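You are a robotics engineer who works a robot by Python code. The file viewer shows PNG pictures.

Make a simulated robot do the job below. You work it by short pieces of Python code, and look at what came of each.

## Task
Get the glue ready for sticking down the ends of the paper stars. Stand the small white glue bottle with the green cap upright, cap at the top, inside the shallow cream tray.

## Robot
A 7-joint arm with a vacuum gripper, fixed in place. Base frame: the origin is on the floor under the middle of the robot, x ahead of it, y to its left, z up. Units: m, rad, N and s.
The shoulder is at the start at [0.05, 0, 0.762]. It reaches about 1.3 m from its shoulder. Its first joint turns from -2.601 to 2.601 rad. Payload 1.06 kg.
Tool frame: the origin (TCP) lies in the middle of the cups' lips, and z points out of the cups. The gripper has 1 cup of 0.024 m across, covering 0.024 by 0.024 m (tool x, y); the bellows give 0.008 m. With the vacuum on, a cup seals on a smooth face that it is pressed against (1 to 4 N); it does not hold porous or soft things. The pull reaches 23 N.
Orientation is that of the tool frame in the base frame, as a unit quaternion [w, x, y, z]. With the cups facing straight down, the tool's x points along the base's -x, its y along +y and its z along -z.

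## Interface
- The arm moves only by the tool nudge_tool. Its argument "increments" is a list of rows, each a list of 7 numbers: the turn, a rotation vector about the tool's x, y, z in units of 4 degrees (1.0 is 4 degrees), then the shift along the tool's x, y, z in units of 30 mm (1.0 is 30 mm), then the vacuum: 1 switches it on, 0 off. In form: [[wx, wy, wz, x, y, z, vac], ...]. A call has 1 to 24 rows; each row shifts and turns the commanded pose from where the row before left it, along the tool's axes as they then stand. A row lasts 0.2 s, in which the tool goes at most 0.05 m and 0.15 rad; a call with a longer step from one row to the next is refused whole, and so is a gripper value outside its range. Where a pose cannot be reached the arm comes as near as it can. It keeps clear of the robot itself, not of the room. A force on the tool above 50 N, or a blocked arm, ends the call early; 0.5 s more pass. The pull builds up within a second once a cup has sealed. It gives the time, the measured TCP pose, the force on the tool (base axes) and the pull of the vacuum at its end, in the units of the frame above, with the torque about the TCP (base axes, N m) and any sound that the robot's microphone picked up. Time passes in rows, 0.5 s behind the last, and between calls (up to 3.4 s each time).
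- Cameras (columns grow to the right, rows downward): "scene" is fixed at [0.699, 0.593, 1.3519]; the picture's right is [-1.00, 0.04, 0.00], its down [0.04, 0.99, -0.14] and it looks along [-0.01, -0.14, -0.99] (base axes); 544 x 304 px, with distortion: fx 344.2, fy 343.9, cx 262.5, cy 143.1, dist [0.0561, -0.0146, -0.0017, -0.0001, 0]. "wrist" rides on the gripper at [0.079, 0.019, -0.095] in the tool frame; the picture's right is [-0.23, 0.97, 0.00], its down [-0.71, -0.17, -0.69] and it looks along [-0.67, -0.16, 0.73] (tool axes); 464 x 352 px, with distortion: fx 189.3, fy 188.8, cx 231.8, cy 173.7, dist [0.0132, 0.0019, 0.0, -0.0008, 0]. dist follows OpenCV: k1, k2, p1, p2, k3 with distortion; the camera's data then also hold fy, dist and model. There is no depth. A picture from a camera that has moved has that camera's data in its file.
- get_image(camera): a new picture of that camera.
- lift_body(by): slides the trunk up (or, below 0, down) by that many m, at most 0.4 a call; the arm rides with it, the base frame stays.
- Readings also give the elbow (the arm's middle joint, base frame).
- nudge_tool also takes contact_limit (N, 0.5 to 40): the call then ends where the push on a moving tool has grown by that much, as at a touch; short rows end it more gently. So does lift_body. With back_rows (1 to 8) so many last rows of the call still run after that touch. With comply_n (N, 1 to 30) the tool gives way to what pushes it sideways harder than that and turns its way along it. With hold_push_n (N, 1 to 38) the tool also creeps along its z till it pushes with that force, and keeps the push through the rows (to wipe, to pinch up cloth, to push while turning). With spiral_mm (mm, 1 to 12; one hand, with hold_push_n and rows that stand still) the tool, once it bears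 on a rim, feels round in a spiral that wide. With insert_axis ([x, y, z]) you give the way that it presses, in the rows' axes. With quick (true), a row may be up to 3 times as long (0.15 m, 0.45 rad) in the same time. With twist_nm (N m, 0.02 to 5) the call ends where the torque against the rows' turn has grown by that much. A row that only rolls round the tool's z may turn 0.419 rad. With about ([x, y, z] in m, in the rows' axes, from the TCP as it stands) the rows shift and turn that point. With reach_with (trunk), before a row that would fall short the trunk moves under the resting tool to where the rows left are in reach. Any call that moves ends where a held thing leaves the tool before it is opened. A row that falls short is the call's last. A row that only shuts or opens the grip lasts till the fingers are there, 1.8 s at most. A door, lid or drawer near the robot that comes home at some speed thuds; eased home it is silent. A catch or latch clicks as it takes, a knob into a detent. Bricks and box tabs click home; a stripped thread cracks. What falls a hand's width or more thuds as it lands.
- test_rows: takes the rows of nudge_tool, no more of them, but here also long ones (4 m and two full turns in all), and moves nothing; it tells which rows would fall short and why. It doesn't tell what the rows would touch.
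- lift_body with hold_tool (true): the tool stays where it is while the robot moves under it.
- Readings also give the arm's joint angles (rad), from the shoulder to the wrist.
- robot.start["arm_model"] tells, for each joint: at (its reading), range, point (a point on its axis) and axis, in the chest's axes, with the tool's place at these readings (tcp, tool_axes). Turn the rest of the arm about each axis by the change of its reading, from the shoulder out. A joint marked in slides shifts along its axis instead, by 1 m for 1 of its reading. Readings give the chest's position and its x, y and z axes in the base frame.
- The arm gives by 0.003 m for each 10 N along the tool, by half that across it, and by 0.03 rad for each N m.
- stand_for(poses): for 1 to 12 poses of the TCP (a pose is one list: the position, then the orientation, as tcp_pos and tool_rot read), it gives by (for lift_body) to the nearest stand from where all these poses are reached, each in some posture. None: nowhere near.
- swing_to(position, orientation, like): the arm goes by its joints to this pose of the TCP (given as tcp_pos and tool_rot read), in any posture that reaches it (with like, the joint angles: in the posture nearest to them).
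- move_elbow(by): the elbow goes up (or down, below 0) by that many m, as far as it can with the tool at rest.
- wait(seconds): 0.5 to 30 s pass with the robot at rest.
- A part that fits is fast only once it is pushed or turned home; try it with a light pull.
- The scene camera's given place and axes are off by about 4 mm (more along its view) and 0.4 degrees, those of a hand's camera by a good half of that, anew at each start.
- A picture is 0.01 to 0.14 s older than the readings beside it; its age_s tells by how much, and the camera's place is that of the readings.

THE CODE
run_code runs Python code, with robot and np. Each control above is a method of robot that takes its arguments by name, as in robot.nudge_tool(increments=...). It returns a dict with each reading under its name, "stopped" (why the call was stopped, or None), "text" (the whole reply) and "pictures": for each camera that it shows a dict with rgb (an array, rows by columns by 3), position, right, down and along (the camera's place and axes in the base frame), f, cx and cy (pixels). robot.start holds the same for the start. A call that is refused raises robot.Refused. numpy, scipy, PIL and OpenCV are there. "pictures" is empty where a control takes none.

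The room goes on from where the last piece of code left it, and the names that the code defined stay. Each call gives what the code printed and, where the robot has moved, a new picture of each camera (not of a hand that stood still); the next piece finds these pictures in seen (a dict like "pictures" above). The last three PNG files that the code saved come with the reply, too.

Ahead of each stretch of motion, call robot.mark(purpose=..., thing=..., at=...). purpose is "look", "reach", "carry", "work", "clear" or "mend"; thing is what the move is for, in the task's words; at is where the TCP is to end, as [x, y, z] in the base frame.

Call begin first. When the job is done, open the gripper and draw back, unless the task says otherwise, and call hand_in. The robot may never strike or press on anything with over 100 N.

Request:
begin()

```text
The code runs in /workdir/runs/start0.
time_s: 0.0
tcp_pos: [0.6163, 0.28, 0.7147]
tool_rot: [0.0, 0.0, 1.0, 0.001]
wrist_force: [-0.7, 0.2, -0.3]
wrist_torque: [-0.02, -0.02, 0.01]
pull: 0.1
joint angles: [-0.459, 1.796, 0.105, 0.065, 0.0, -1.796, 0.457]
elbow: [0.529, 0.2374, 0.8838]
trunk travel left (down, up): [-0.257, 0.453]
chest position: [-0.0005, 0.0011, 0.7621]
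chest axes: [[1.0, 0.0004, 0.0], [-0.0004, 1.0, -0.0001], [0.0, 0.0001, 1.0]]
at 0 s; pictures: scene, wrist
```

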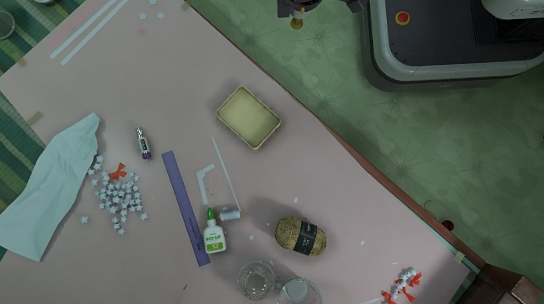

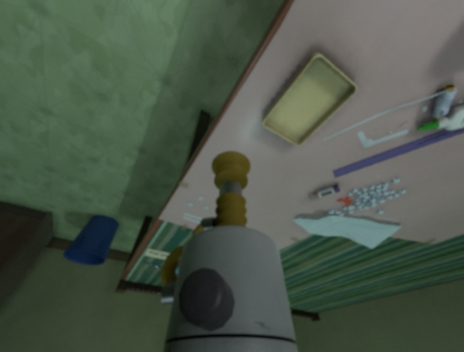

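```python
import cv2, json
from PIL import Image
s=robot.start
for k,v in s.items():
    if k!='pictures': print(k,v)
for c,p in s['pictures'].items():
    print(c,{k:v for k,v in p.items() if k!='rgb'})
def crop(rgb,x0,y0,x1,y1,k,name,gain=1.0):
    im=cv2.resize(rgb[y0:y1,x0:x1],None,fx=k,fy=k,interpolation=cv2.INTER_CUBIC)
    im=np.clip(im.astype(float)*gain,0,255).astype(np.uint8)
    Image.fromarray(im).save(name)
sc=s['pictures']['scene']['rgb']; wr=s['pictures']['wrist']['rgb']
crop(sc,0,0,544,304,3,'a.png',1.4)
crop(sc,180,190,260,270,12,'b.png',1.4)
crop(wr,0,0,464,352,3,'c.png',1.5)
```

```text
stopped None
text time_s: 0.0
tcp_pos: [0.6163, 0.28, 0.7147]
tool_rot: [0.0, 0.0, 1.0, 0.001]
wrist_force: [-0.7, 0.2, -0.3]
wrist_torque: [-0.02, -0.02, 0.01]
pull: 0.1
joint angles: [-0.459, 1.796, 0.105, 0.065, 0.0, -1.796, 0.457]
elbow: [0.529, 0.2374, 0.8838]
trunk travel left (down, up): [-0.257, 0.453]
chest position: [-0.0005, 0.0011, 0.7621]
chest axes: [[1.0, 0.0004, 0.0], [-0.0004, 1.0, -0.0001], [0.0, 0.0001, 1.0]]
time_s 0.0
tcp_pos [0.6163, 0.28, 0.7147]
tool_rot [0.0, 0.0, 1.0, 0.001]
wrist_force [-0.7, 0.2, -0.3]
wrist_torque [-0.02, -0.02, 0.01]
pull 0.1
joint angles [-0.459, 1.796, 0.105, 0.065, 0.0, -1.796, 0.457]
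elbow [0.529, 0.2374, 0.8838]
trunk travel left (down, up) [-0.257, 0.453]
chest position [-0.0005, 0.0011, 0.7621]
chest axes [[1.0, 0.0004, 0.0], [-0.0004, 1.0, -0.0001], [0.0, 0.0001, 1.0]]
arm_model {'at': [-0.45815, 1.79629, 0.10472, 0.0651, 0.0, -1.79647, 0.4578], 'range': [[-2.56563, 2.56563], [0.66323, 2.40855], [0.0, 0.31416], [0.0, 0.31416], [-2.86234, 2.86234], [-2.00713, 2.00713], [-3.00197, 3.00197]], 'point': [[0.05, -0.0001, -0.1299], [0.05, -0.0001, 0.0001], [0.4562, 0.2002, 0.104], [0.5305, 0.2369, 0.1231], [0.5305, 0.2369, 0.1231], [0.6179, 0.28, 0.1454], [0.6179, 0.28, 0.0804]], 'axis': [[0.0, 0.0001, -1.0], [0.4423, -0.8968, -0.0001], [0.8741, 0.4311, 0.2237], [0.8741, 0.4311, 0.2237], [0.8741, 0.4311, 0.2237], [0.4423, -0.8968, 0.0], [0.0, 0.0001, -1.0]], 'slides': [False, False, True, True, False, False, False], 'tcp': [0.6179, 0.28, -0.0476], 'tool_axes': [[-1.0, -0.0004, 0.0], [-0.0004, 1.0, 0.0001], [0.0, 0.0001, -1.0]]}
scene {'position': array([0.699 , 0.593 , 1.3519]), 'right': array([-0.999,  0.045,  0.   ]), 'down': array([ 0.0445,  0.9895, -0.1376]), 'along': array([-0.0062, -0.1375, -0.9905]), 'f': 344.2, 'cx': 262.5, 'cy': 143.1, 'fy': 343.9, 'dist': array([ 0.0561, -0.0146, -0.0017, -0.0001,  0.    ]), 'model': 'radial', 'age_s': 0.075}
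wrist {'position': array([0.5386, 0.2991, 0.8098]), 'right': array([0.2348, 0.972 , 0.001 ]), 'down': array([ 0.7077, -0.1718,  0.6853]), 'along': array([ 0.6664, -0.1602, -0.7282]), 'f': 189.3, 'cx': 231.8, 'cy': 173.7, 'fy': 188.8, 'dist': array([ 0.0132,  0.0019,  0.    , -0.0008,  0.    ]), 'model': 'radial', 'age_s': 0.042}
at 0 s; pictures: a.png, b.png, c.png
```

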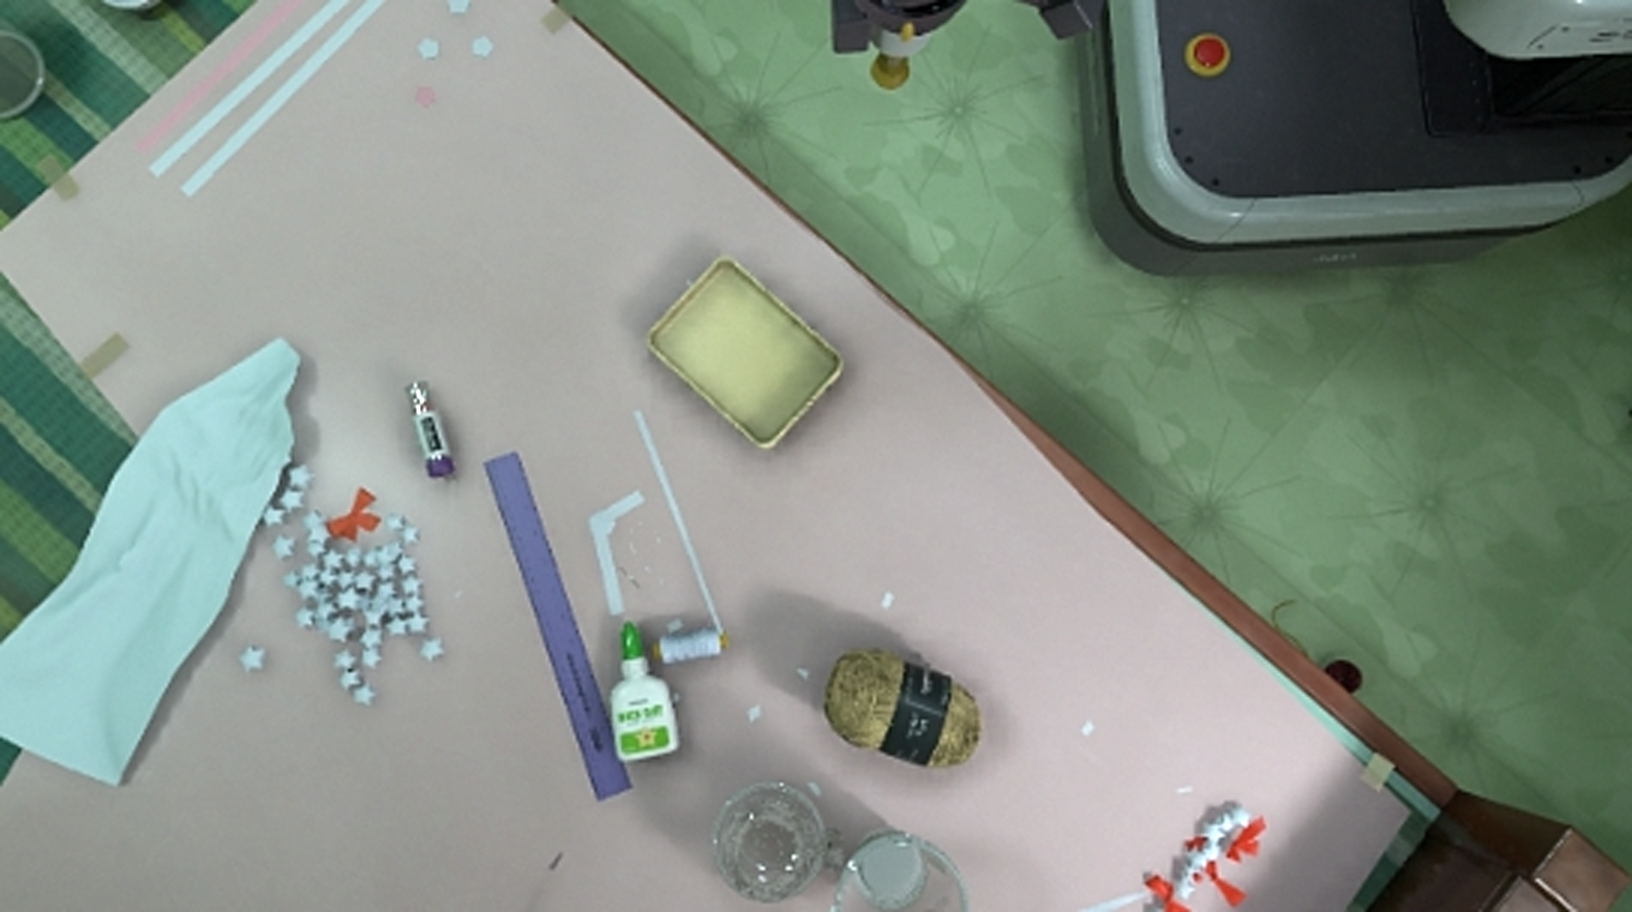

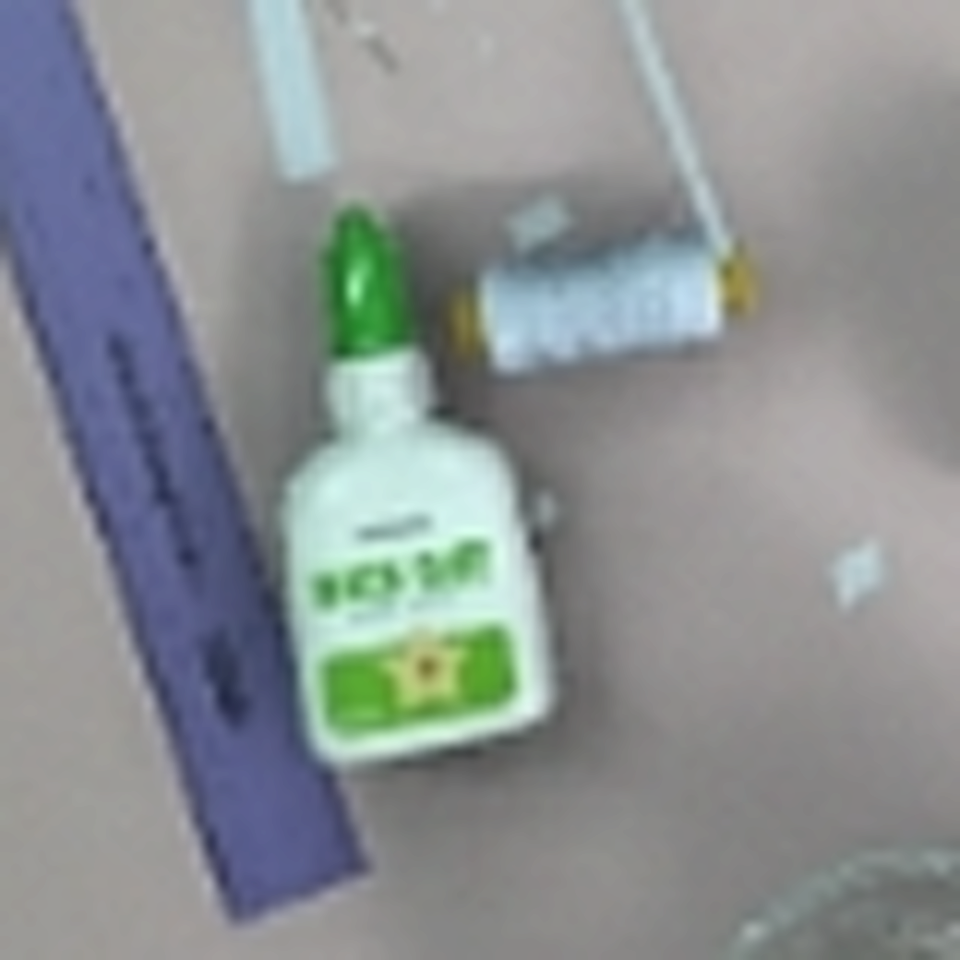

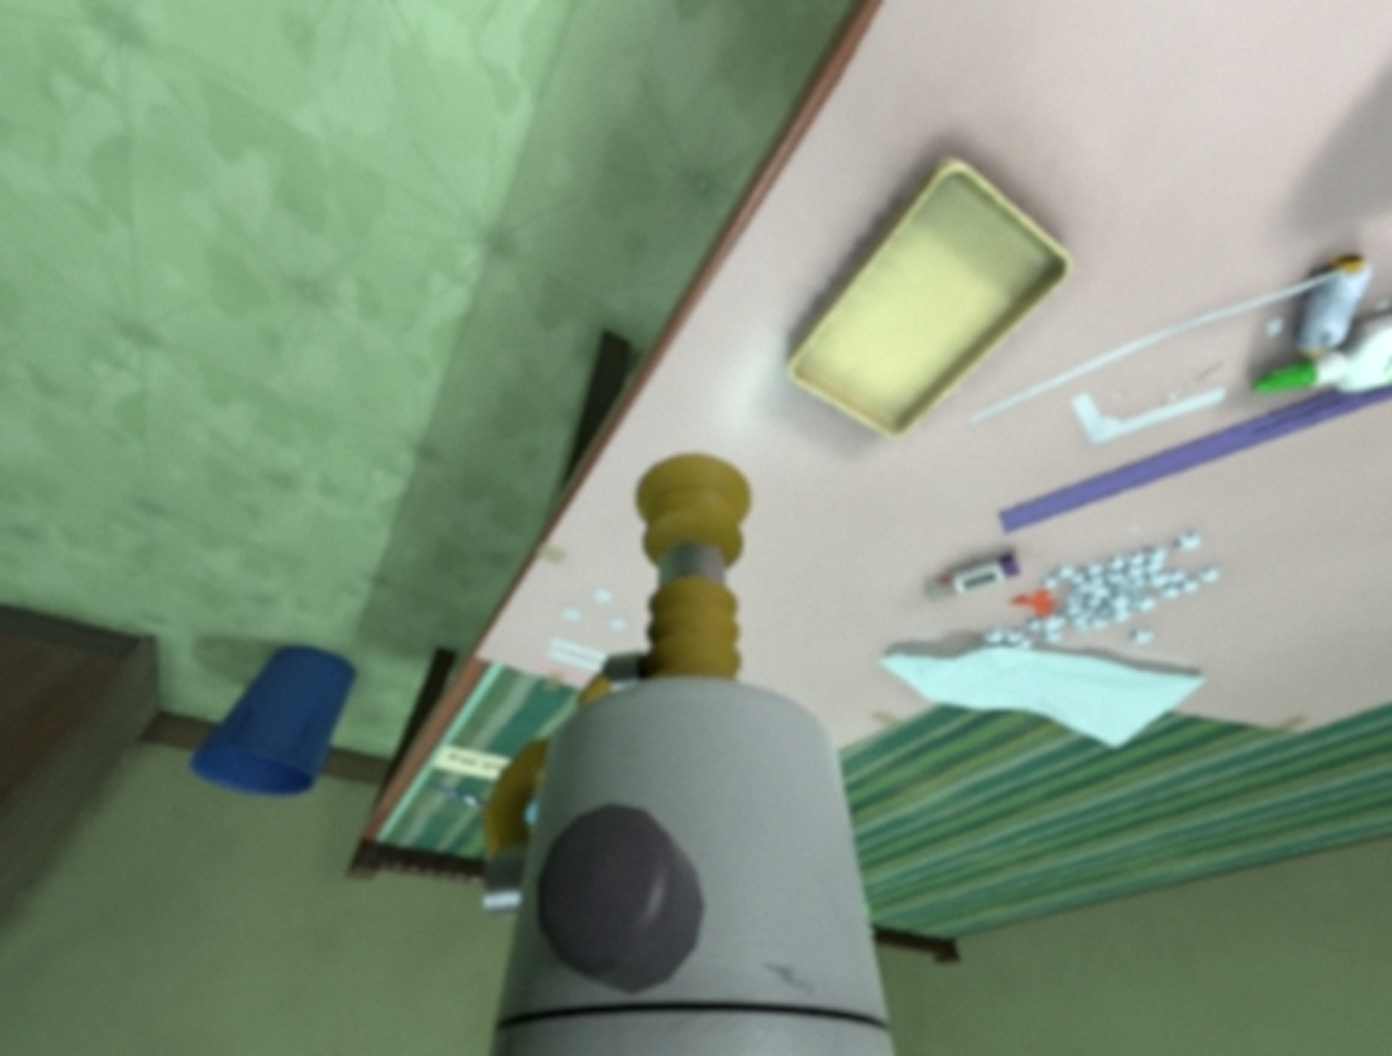

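```python
from scipy.spatial.transform import Rotation as R
def ray(p,u,v):
    K=np.array([[p['f'],0,p['cx']],[0,p['fy'],p['cy']],[0,0,1]])
    n=cv2.undistortPoints(np.array([[[u,v]]],float),K,np.array(p['dist']))[0,0]
    d=n[0]*p['right']+n[1]*p['down']+p['along']
    return np.array(p['position']),d/np.linalg.norm(d)
def proj(p,X):
    X=np.atleast_2d(X)-p['position']
    c=np.stack([X@p['right'],X@p['down'],X@p['along']],1)
    K=np.array([[p['f'],0,p['cx']],[0,p['fy'],p['cy']],[0,0,1]])
    return cv2.projectPoints(c,np.zeros(3),np.zeros(3),K,np.array(p['dist']))[0][:,0]
def tri(rays):
    A=np.zeros((3,3));b=np.zeros(3)
    for o,d in rays:
        M=np.eye(3)-np.outer(d,d);A+=M;b+=M@o
    X=np.linalg.solve(A,b)
    return X,[np.linalg.norm(np.cross(X-o,d)) for o,d in rays]
def onz(p,u,v,z):
    o,d=ray(p,u,v);return o+d*(z-o[2])/d[2]
S0=s['pictures']['scene'];W0=s['pictures']['wrist']
def k3(a): return ((a[0]+.5)/3-.5,(a[1]+.5)/3-.5)
pairs={'tray N':((725,256),(788,372)),'tray E':((845,365),(950,156)),'tray S':((768,449),(1073,265)),'tray W':((646,343),(897,437)),
'thread end':((638,411),(972,420)),'ruler c1':((516,451),(1000,513)),'ruler c2':((485,463),(1006,532)),'captip':((629,621),(1254,387)),
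'L':((641,494),(1080,397)),'star':((431,649),(1187,541)),'star2':((252,658),(1141,636)),'tape':((556,20),(550,554)),'pent':((482,46),(571,614)),'pent2':((428,48),(619,624))}
for k,(a,b) in pairs.items():
    X,e=tri([ray(S0,*k3(a)),ray(W0,*k3(b))]);print(k,X.round(4),np.round(e,4))
ims=[robot.get_image(camera='scene')['pictures']['scene']['rgb'].astype(float) for i in range(8)]
avg=np.mean(ims,0).astype(np.uint8)
crop(avg,205,75,295,160,11,'a.png',1.4)
crop(avg,180,190,340,304,7,'b.png',1.4)
crop(avg,250,0,400,60,9,'c.png',1.6)
```

```text
tray N [0.7409 0.3125 0.4583] [0.0036 0.0036]
tray E [0.6381 0.4139 0.4532] [0.0032 0.0032]
tray S [0.7102 0.4861 0.4598] [0.0022 0.0022]
tray W [0.8146 0.3866 0.4553] [0.0021 0.0021]
thread end [0.8246 0.4454 0.4403] [0.003 0.003]
ruler c1 [0.9327 0.4773 0.4399] [0.0039 0.0039]
ruler c2 [0.9606 0.4864 0.4381] [0.0037 0.0037]
captip [0.8344 0.6287 0.452 ] [0.0033 0.0033]
L [0.823  0.52   0.4407] [0.0038 0.0038]
star [1.0054 0.6446 0.4429] [0.0031 0.0031]
star2 [1.1544 0.6444 0.4443] [0.0032 0.0032]
tape [0.8943 0.0668 0.4302] [0.0011 0.0011]
pent [0.9591 0.0814 0.4482] [0.0152 0.0152]
pent2 [1.0116 0.0956 0.4355] [0.0031 0.0031]
at 0 s; pictures: a.png, b.png, c.png
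```

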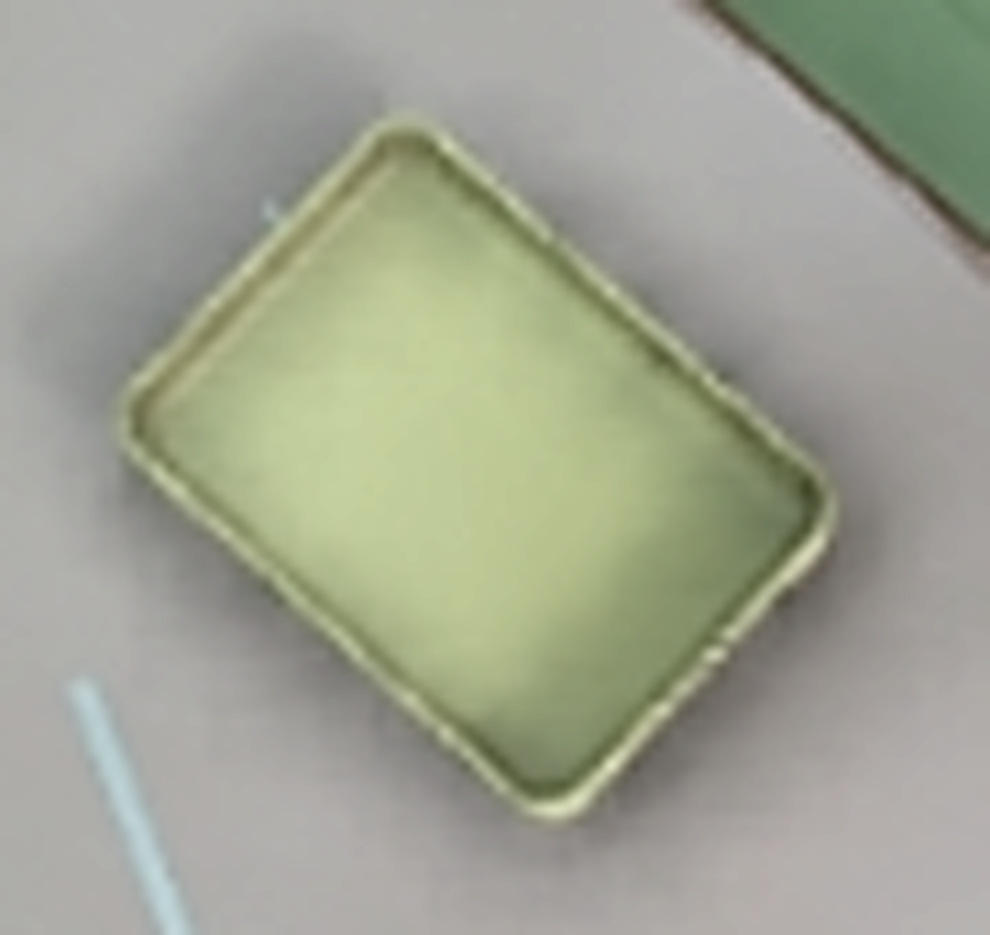

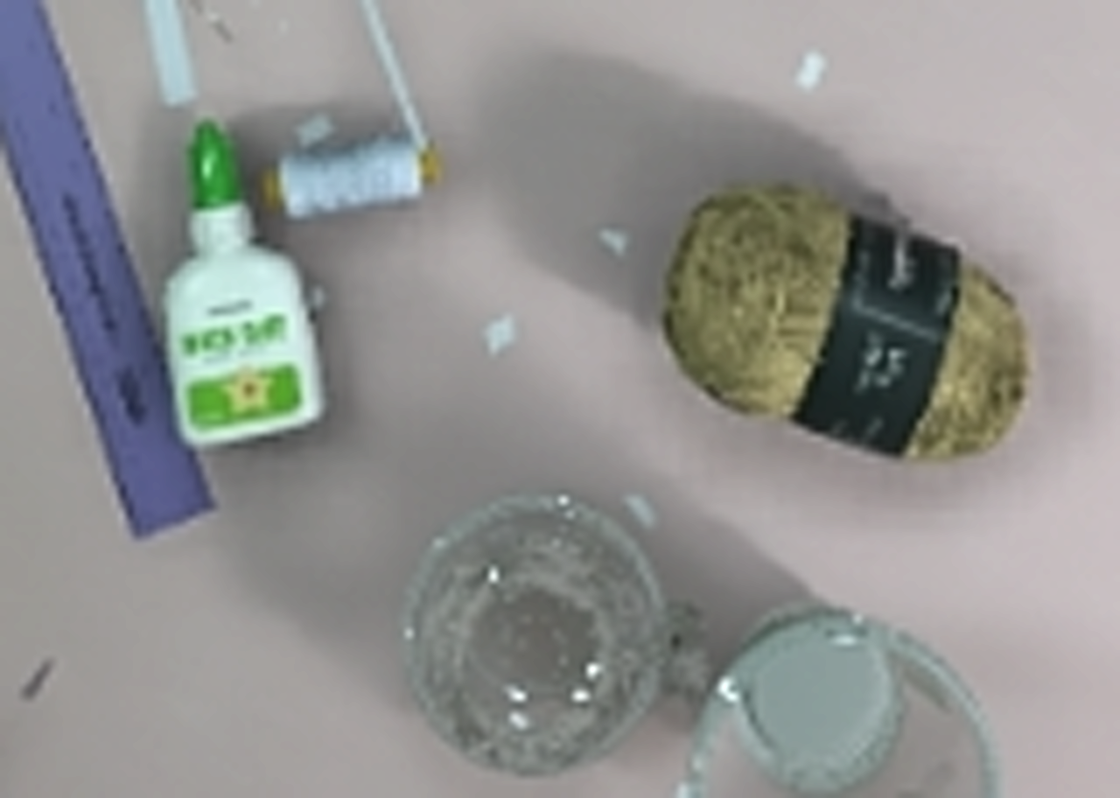

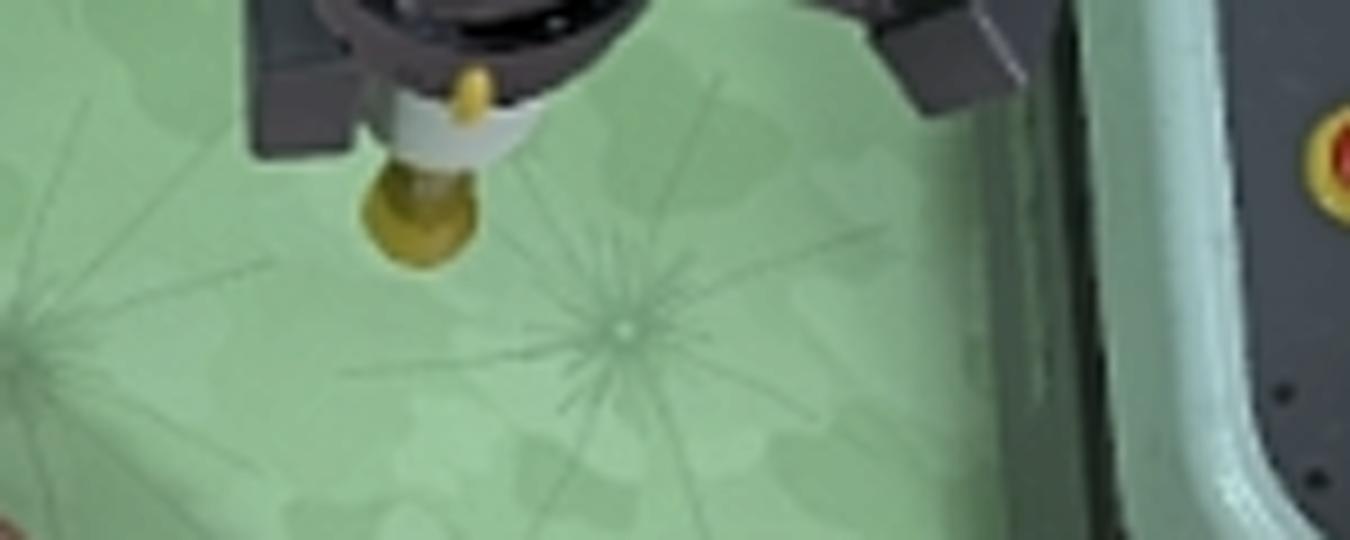

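```python
def kk(a,x0,y0,k): return (x0+(a[0]+.5)/k-.5,y0+(a[1]+.5)/k-.5)
for n,a,z in [('tip',(355,205),.452),('capbase',(375,355),.452),('neck',(385,430),.452),('BL',(318,768),.455),('BR',(556,718),.455),('SL',(283,495),.452),('SR',(514,460),.452),('star',(427,667),.465),('brand',(394,528),.465)]:
    print(n,onz(S0,*kk(a,180,190,12),z).round(4))
for z in (.44,.5,.55,.6): print('jar',z,onz(S0,256,280,z).round(3),onz(S0,256,261,z).round(3),onz(S0,301,277,z).round(3))
print('edge',[onz(S0,*k3(a),.437).round(3) for a in [(570,15),(800,220),(950,352),(1100,512),(1300,682)]])
print('tcp px',proj(S0,np.array(s['tcp_pos'])),kk((421,212),250,0,9),'cam',proj(S0,W0['position']))
print('tcp in wrist',proj(W0,np.array(s['tcp_pos'])),k3((694,497)))
def Rq(q): return R.from_quat([q[1],q[2],q[3],q[0]])
def qR(r):
    q=r.as_quat();return [float(q[3]),float(q[0]),float(q[1]),float(q[2])]
def rows_from(p0,r0,poses,vac):
    rows=[];p=np.array(p0,float);r=r0
    for p1,r1 in poses:
        w=(r.inv()*r1).as_rotvec()/np.radians(4);d=r.inv().apply(np.array(p1)-p)/0.03
        rows.append([*map(float,w),*map(float,d),vac]);p=np.array(p1,float);r=r1
    return rows
def Rdown(psi): return R.from_euler('z',psi,degrees=True)*Rq([0,0,1,0])
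```

```text
tip [0.8376 0.6266 0.452 ]
capbase [0.8341 0.6582 0.452 ]
neck [0.8323 0.6738 0.452 ]
BL [0.8472 0.7415 0.455 ]
BR [0.7974 0.7339 0.455 ]
SL [0.8541 0.6862 0.452 ]
SR [0.8051 0.6813 0.452 ]
star [0.8227 0.7209 0.465 ]
brand [0.8289 0.6926 0.465 ]
jar 0.44 [0.725 0.814 0.44 ] [0.723 0.768 0.44 ] [0.612 0.812 0.44 ]
jar 0.5 [0.724 0.799 0.5  ] [0.722 0.757 0.5  ] [0.617 0.797 0.5  ]
jar 0.55 [0.722 0.787 0.55 ] [0.72  0.747 0.55 ] [0.622 0.785 0.55 ]
jar 0.6 [0.721 0.775 0.6  ] [0.719 0.737 0.6  ] [0.627 0.773 0.6  ]
edge [array([0.88 , 0.065, 0.437]), array([0.674, 0.272, 0.437]), array([0.544, 0.401, 0.437]), array([0.423, 0.551, 0.437]), array([0.267, 0.703, 0.437])]
tcp px [[297.72907292  27.08691602]] (296.3333333333333, 23.11111111111111) cam [[351.08722756   8.49037064]]
tcp in wrist [[231.16437596 163.19781335]] (231.0, 165.33333333333334)
at 0 s; pictures: none, as the robot has not moved
```

```python
from scipy.spatial.transform import Slerp
def prof(n,ra=2,rd=3):
    v=np.ones(n)
    for i in range(ra): v[i]=(i+1)/(ra+1)
    for i in range(rd): v[n-1-i]=min(v[n-1-i],(i+1)/(rd+1))
    return np.cumsum(v)/v.sum()
def bez(P,ts):
    P=np.array(P,float);tt=np.linspace(0,1,400);Q=[np.tile(p,(400,1)) for p in P]
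    while len(Q)>1: Q=[a*(1-tt[:,None])+b*tt[:,None] for a,b in zip(Q,Q[1:])]
    C=Q[0];L=np.r_[0,np.cumsum(np.linalg.norm(np.diff(C,axis=0),axis=1))];L/=L[-1]
    return np.stack([np.interp(ts,L,C[:,i]) for i in range(3)],1)
p0=np.array(s['tcp_pos']);r0=Rq(s['tool_rot'])
pg=np.array([0.824,0.709,0.53]);rg=Rdown(8)
ts=np.clip(prof(14),0,1)
P=bez([p0,[0.79,0.64,0.66],pg],ts);sl=Slerp([0,1],R.concatenate([r0,rg]))
rows=rows_from(p0,r0,[(P[i],sl(t)) for i,t in enumerate(ts)],0)
print(max(np.linalg.norm(r[3:6])*.03 for r in rows))
t=robot.test_rows(increments=rows);print(t['text'])
```

```text
0.045596860326856156
every row is in reach
at 0 s; pictures: scene, wrist
```

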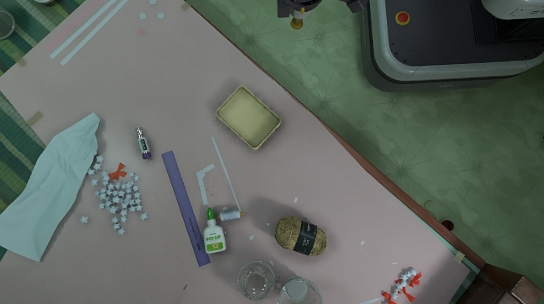

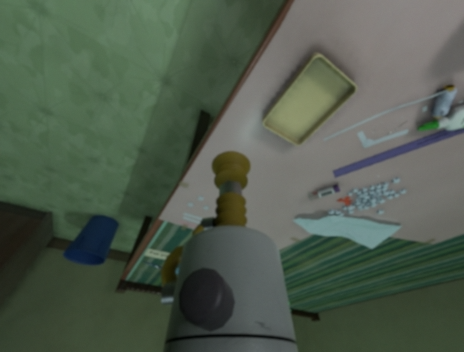

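```python
robot.mark(purpose='reach',thing='small white glue bottle with the green cap',at=pg.tolist())
r=robot.nudge_tool(increments=rows);print(r['text'])
```

```text
time_s: 3.3
tcp_pos: [0.8252, 0.7078, 0.5304]
tool_rot: [0.001, -0.069, 0.998, 0.0]
wrist_force: [0.4, 0.1, 0.4]
wrist_torque: [0.0, 0.03, 0.01]
pull: 0.1
joint angles: [-0.74, 1.534, 0.302, 0.269, 0.0, -1.532, 0.602]
elbow: [0.7493, 0.6418, 0.7267]
joints allow a turn about the tool's z of: [2.269, -3.491]
trunk travel left (down, up): [-0.257, 0.453]
chest position: [-0.0005, 0.0011, 0.7621]
chest axes: [[1.0, 0.0, 0.0], [0.0, 1.0, -0.0002], [0.0, 0.0002, 1.0]]
at 3 s; pictures: scene, wrist
```

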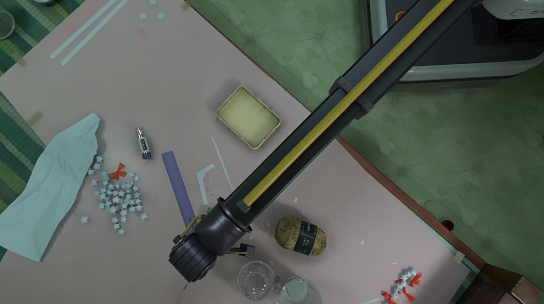

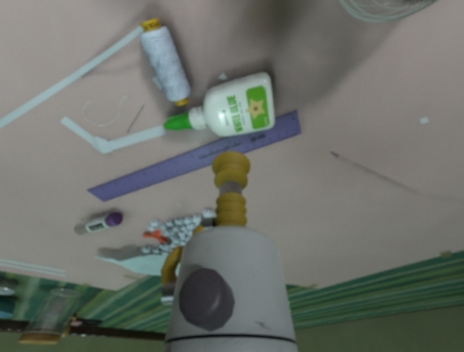

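```python
def avgpic(cam,n=6):
    ps=[robot.get_image(camera=cam)['pictures'][cam] for i in range(n)]
    p=dict(ps[-1]);p['rgb']=np.mean([q['rgb'].astype(float) for q in ps],0).astype(np.uint8);return p
W1=avgpic('wrist');S1=avgpic('scene');r1=r
print({k:v for k,v in W1.items() if k!='rgb'})
crop(W1['rgb'],150,55,310,160,9,'a.png',1.3)
crop(S1['rgb'],155,180,295,304,8,'b.png',1.8)
crop(W1['rgb'],0,0,464,352,3,'c.png',1.4)
```

```text
{'position': array([0.7452, 0.7146, 0.6244]), 'right': array([0.0985, 0.9952, 0.0018]), 'down': array([ 0.7229, -0.0728,  0.6871]), 'along': array([ 0.6838, -0.0663, -0.7266]), 'f': 189.3, 'cx': 231.8, 'cy': 173.7, 'fy': 188.8, 'dist': array([ 0.0132,  0.0019,  0.    , -0.0008,  0.    ]), 'model': 'radial', 'age_s': 0.046}
at 3 s; pictures: a.png, b.png, c.png
```

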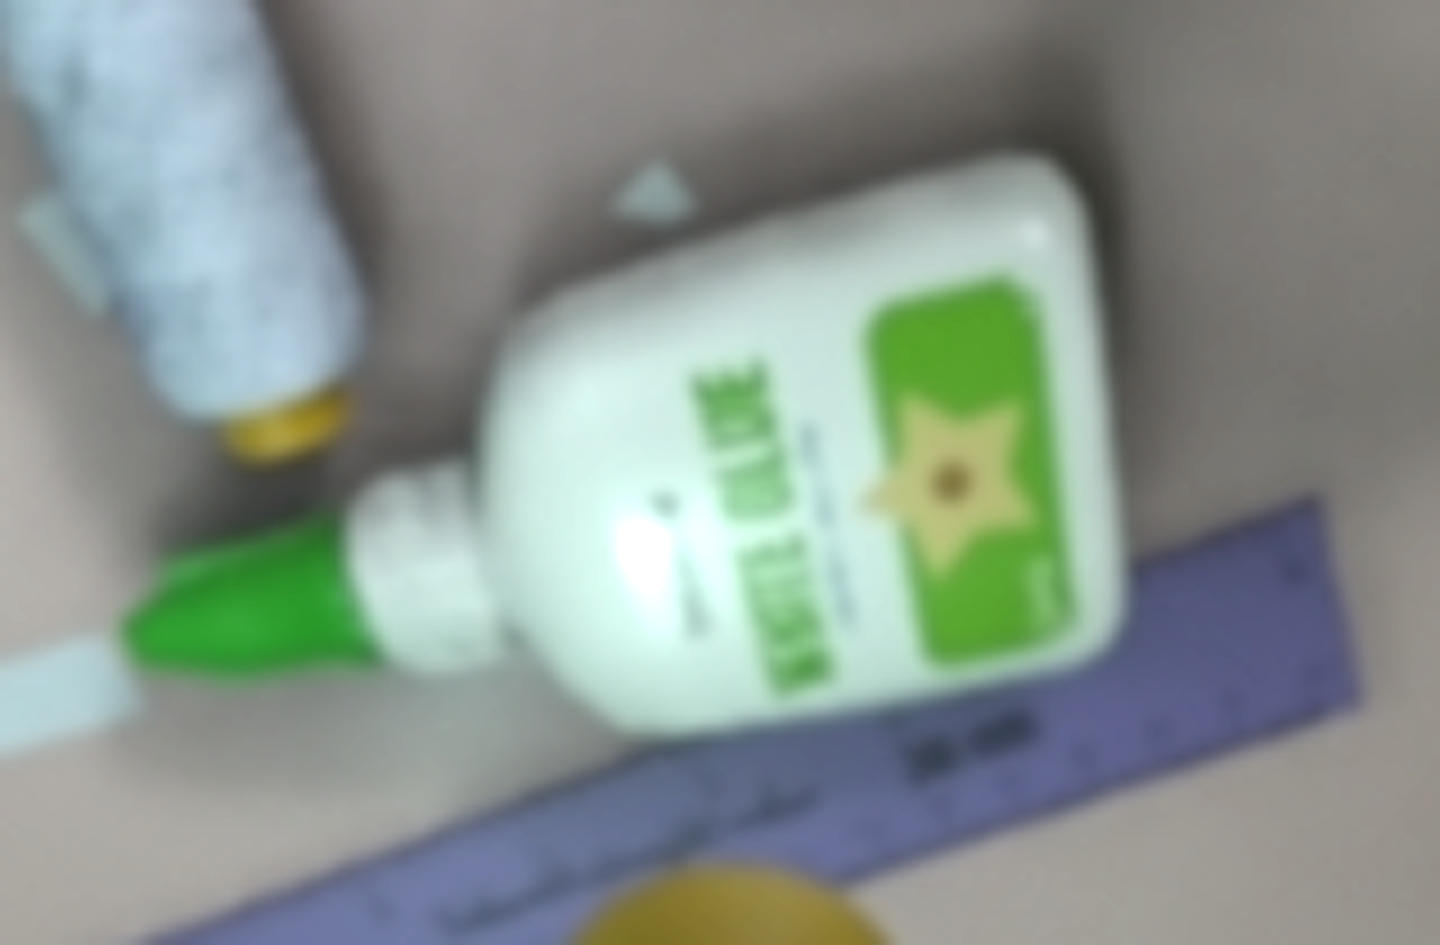

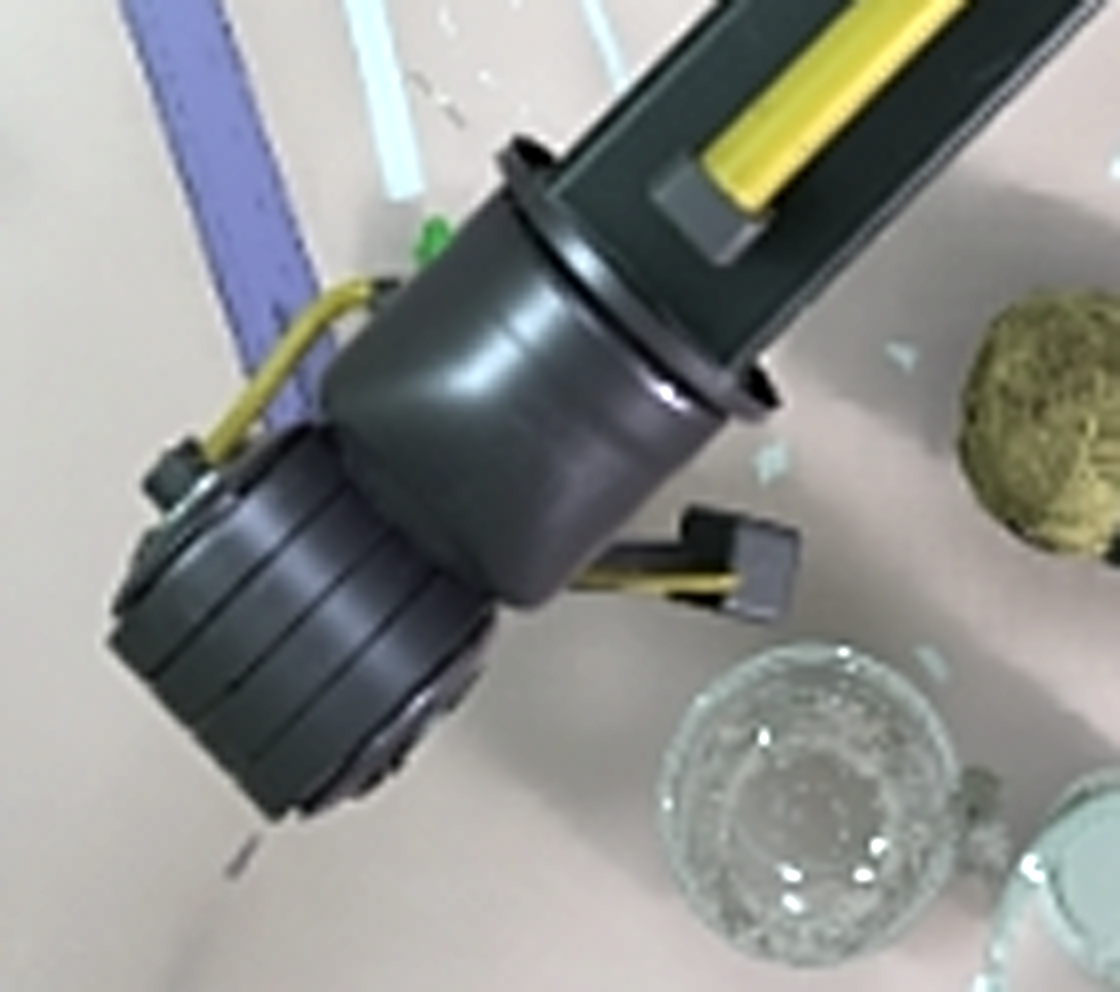

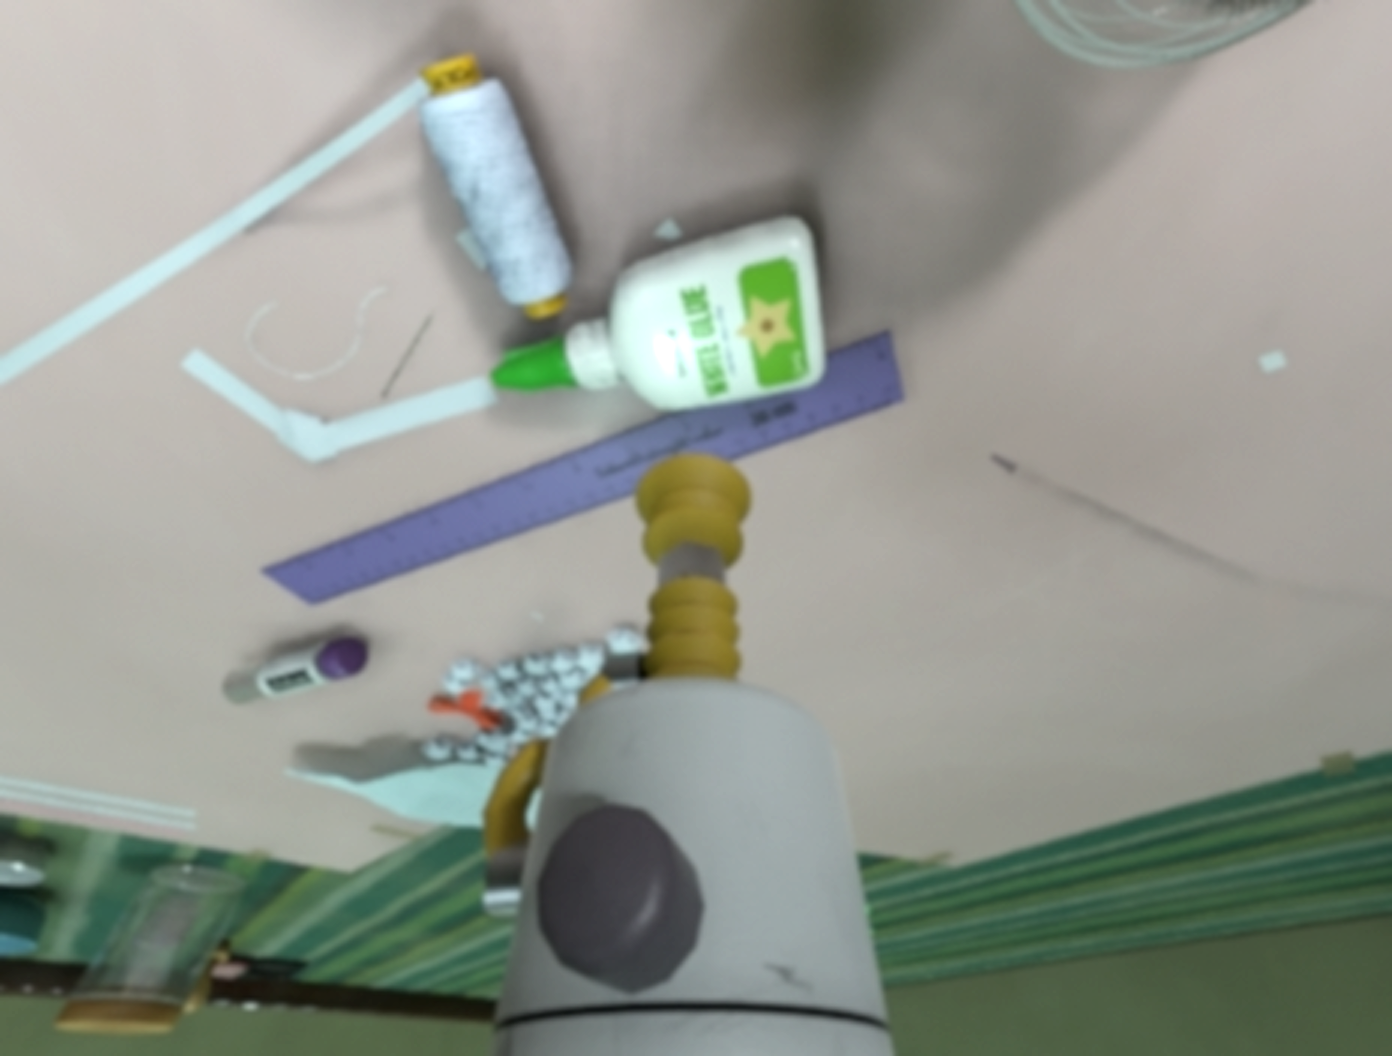

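```python
from scipy.optimize import least_squares
W0=dict(W0);W0['Rt']=Rq(s['tool_rot']);W0['tcp']=np.array(s['tcp_pos'])
W1['Rt']=Rq(r1['tool_rot']);W1['tcp']=np.array(r1['tcp_pos'])
def adj(p,x):
    q=dict(p)
    if 'Rt' in p: dr=R.from_rotvec(p['Rt'].apply(x[9:12]));dp=p['Rt'].apply(x[6:9])
    else: dr=R.from_rotvec(x[3:6]);dp=x[0:3]
    q['position']=p['position']+dp
    for k in('right','down','along'): q[k]=dr.apply(p[k])
    return q
A=lambda a:kk(a,150,55,9);B=lambda a:kk(a,180,190,12);T=lambda a:kk(a,205,75,11)
obs={
'rc1':([(S0,k3((516,451))),(W0,k3((1000,513))),(W1,k3((261,570)))],0.001),
'rc2':([(S0,k3((485,463))),(W0,k3((1006,532))),(W1,k3((312,605)))],0.001),
'rc3':([(S0,B((371,871))),(W1,A((1320,492)))],0.001),
'rc4':([(S0,B((233,925))),(W1,A((1364,706)))],0.001),
'Lend':([(S0,k3((641,495))),(W0,k3((1080,397))),(W1,k3((189,356)))],0),
'Lcorner':([(S0,k3((589,520))),(W0,k3((1097,443))),(W1,k3((312,463)))],0),
'thread':([(S0,T((78,680))),(W0,k3((972,420)))],0),
'mark':([(S0,k3((556,861))),(W1,k3((1004,463)))],0),
'tape':([(S0,k3((556,20))),(W0,k3((550,554)))],0),
'pent2':([(S0,k3((428,48))),(W0,k3((619,624)))],0.001),
'tip':([(S0,B((355,205))),(W0,k3((1254,387))),(W1,A((124,635)))],None),
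'star':([(S0,B((427,667))),(W1,A((951,482)))],None),
'brand':([(S0,B((394,528))),(W1,A((680,567)))],None),
'text':([(S0,B((402,577))),(W1,A((762,535)))],None),
'gTL':([(S0,B((318,657))),(W1,A((925,672)))],None),
'gTR':([(S0,B((510,620))),(W1,A((860,305)))],None),
'gBL':([(S0,B((328,737))),(W1,A((1082,636)))],None),
'gBR':([(S0,B((521,700))),(W1,A((1030,268)))],None),
'trN':([(S0,k3((725,256))),(W0,k3((788,372)))],None),
'trE':([(S0,k3((845,365))),(W0,k3((950,156)))],None),
'trS':([(S0,k3((768,449))),(W0,k3((1073,265)))],None),
'trW':([(S0,k3((646,343))),(W0,k3((897,437)))],None),
}
names=list(obs)
X0=np.array([tri([ray(p,*uv) for p,uv in obs[n][0]])[0] for n in names])
def res(x):
    e=[x[0:3]/.004,x[3:6]/.006,x[6:9]/.002,x[9:12]/.004]
    for i,n in enumerate(names):
        X=x[13+3*i:16+3*i]
        for p,uv in obs[n][0]: e.append((proj(adj(p,x),X)[0]-uv)/.5)
        if obs[n][1] is not None: e.append([(X[2]-x[12]-obs[n][1])/.0007])
    e.append((proj(adj(S0,x),W0['tcp']+[0,0,.001])[0]-(296.3,23.1))/.5)
    e.append((proj(adj(W0,x),W0['tcp']+[0,0,.001])[0]-(231,165.3))/1.)
    return np.concatenate(e)
sol=least_squares(res,np.r_[np.zeros(12),.44,X0.ravel()],loss='soft_l1');xc=sol.x
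print(xc[:13].round(4),sol.cost)
PT={n:xc[13+3*i:16+3*i] for i,n in enumerate(names)}
for n in names: print(n,PT[n].round(4))
```

```text
[-1.200e-03  7.400e-03 -3.000e-04 -4.000e-04  1.000e-03 -1.800e-03
  1.000e-04  4.000e-04  9.000e-04  6.000e-04  1.000e-04  1.800e-03
  4.338e-01] 11.267536533812427
rc1 [0.9337 0.4809 0.4347]
rc2 [0.9619 0.4901 0.4346]
rc3 [0.8378 0.773  0.4348]
rc4 [0.8671 0.7823 0.4348]
Lend [0.8245 0.5255 0.4335]
Lcorner [0.8713 0.5446 0.4357]
thread [0.8267 0.4487 0.4338]
mark [0.9029 0.8286 0.4337]
tape [0.8899 0.0723 0.4337]
pent2 [1.0092 0.0984 0.4348]
tip [0.8362 0.6346 0.4457]
star [0.8219 0.7288 0.4572]
brand [0.8281 0.7004 0.4574]
text [0.8265 0.7094 0.4555]
gTL [0.8449 0.7259 0.4544]
gTR [0.8047 0.7207 0.4544]
gBL [0.8435 0.7434 0.4521]
gBR [0.8027 0.7367 0.4553]
trN [0.7404 0.3152 0.4536]
trE [0.6375 0.4178 0.4449]
trS [0.711  0.4903 0.4529]
trW [0.8149 0.3893 0.4508]
at 3 s; pictures: none, as the robot has not moved
```

```python
def cur(r): return np.array(r['tcp_pos']),Rq(r['tool_rot'])
def line(p0,r0,p1,r1,n,vac,ra=1,rd=2):
    ts=np.clip(prof(n,ra,rd),0,1);sl=Slerp([0,1],R.concatenate([r0,r1]))
    return rows_from(p0,r0,[(p0+(np.array(p1)-p0)*t,sl(t)) for t in ts],vac)
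G=np.array([0.8258,0.7103,0.457])
robot.mark(purpose='reach',thing='small white glue bottle with the green cap',at=G.tolist())
p,rr=cur(r)
r=robot.nudge_tool(increments=line(p,rr,G+[0,0,.010],Rdown(8.3),4,0));print(r['text'])
W2=r['pictures'].get('wrist');r2=r
if r['stopped'] is None:
    r=robot.nudge_tool(increments=[[0,0,0,0,0,0.1,1]]*7,contact_limit=3);print(r['text'])
```

```text
time_s: 4.5
tcp_pos: [0.8264, 0.71, 0.4668]
tool_rot: [0.001, -0.072, 0.997, 0.0]
wrist_force: [-0.1, 0.5, 0.0]
wrist_torque: [0.02, -0.02, 0.02]
pull: 0.1
joint angles: [-0.742, 1.473, 0.305, 0.272, 0.0, -1.471, 0.595]
elbow: [0.7533, 0.6429, 0.6685]
joints allow a turn about the tool's z of: [2.269, -3.491]
trunk travel left (down, up): [-0.257, 0.453]
chest position: [-0.0004, 0.0012, 0.7621]
chest axes: [[1.0, 0.0, -0.0001], [0.0, 1.0, -0.0002], [0.0001, 0.0002, 1.0]]
time_s: 6.2
tcp_pos: [0.827, 0.7124, 0.4539]
tool_rot: [0.001, -0.072, 0.997, 0.0]
wrist_force: [1.1, -0.8, 1.3]
wrist_torque: [-0.02, -0.02, -0.03]
pull: 23.0
joint angles: [-0.742, 1.461, 0.305, 0.272, 0.0, -1.459, 0.595]
elbow: [0.7525, 0.6418, 0.6578]
joints allow a turn about the tool's z of: [2.269, -3.491]
trunk travel left (down, up): [-0.258, 0.452]
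chest position: [-0.0005, 0.0011, 0.7621]
chest axes: [[1.0, 0.0, 0.0], [0.0, 1.0, -0.0001], [0.0, 0.0001, 1.0]]
stopped in row 6: the force on the tool changed by as much as was asked; the commanded pose now lies on the row's line, as far along as the tool got
at 6 s; pictures: scene, wrist
```

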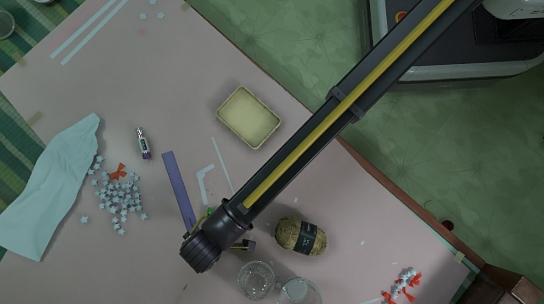

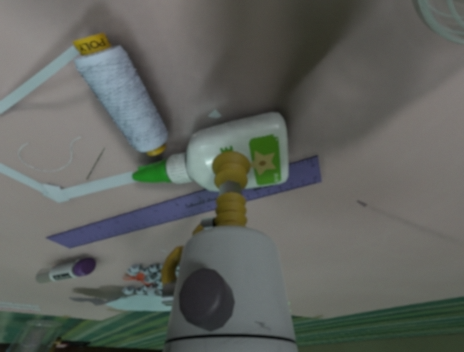

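```python
r3=r
W3=avgpic('wrist');W3['Rt']=Rq(r['tool_rot']);W3['tcp']=np.array(r['tcp_pos']);S3=avgpic('scene')
crop(W3['rgb'],120,95,310,215,8,'a.png',1.4)
crop(S3['rgb'],170,200,270,285,12,'b.png',2.0)
crop(avg,220,30,400,190,7,'c.png',1.5)
```

```text
at 6 s; pictures: a.png, b.png, c.png
```

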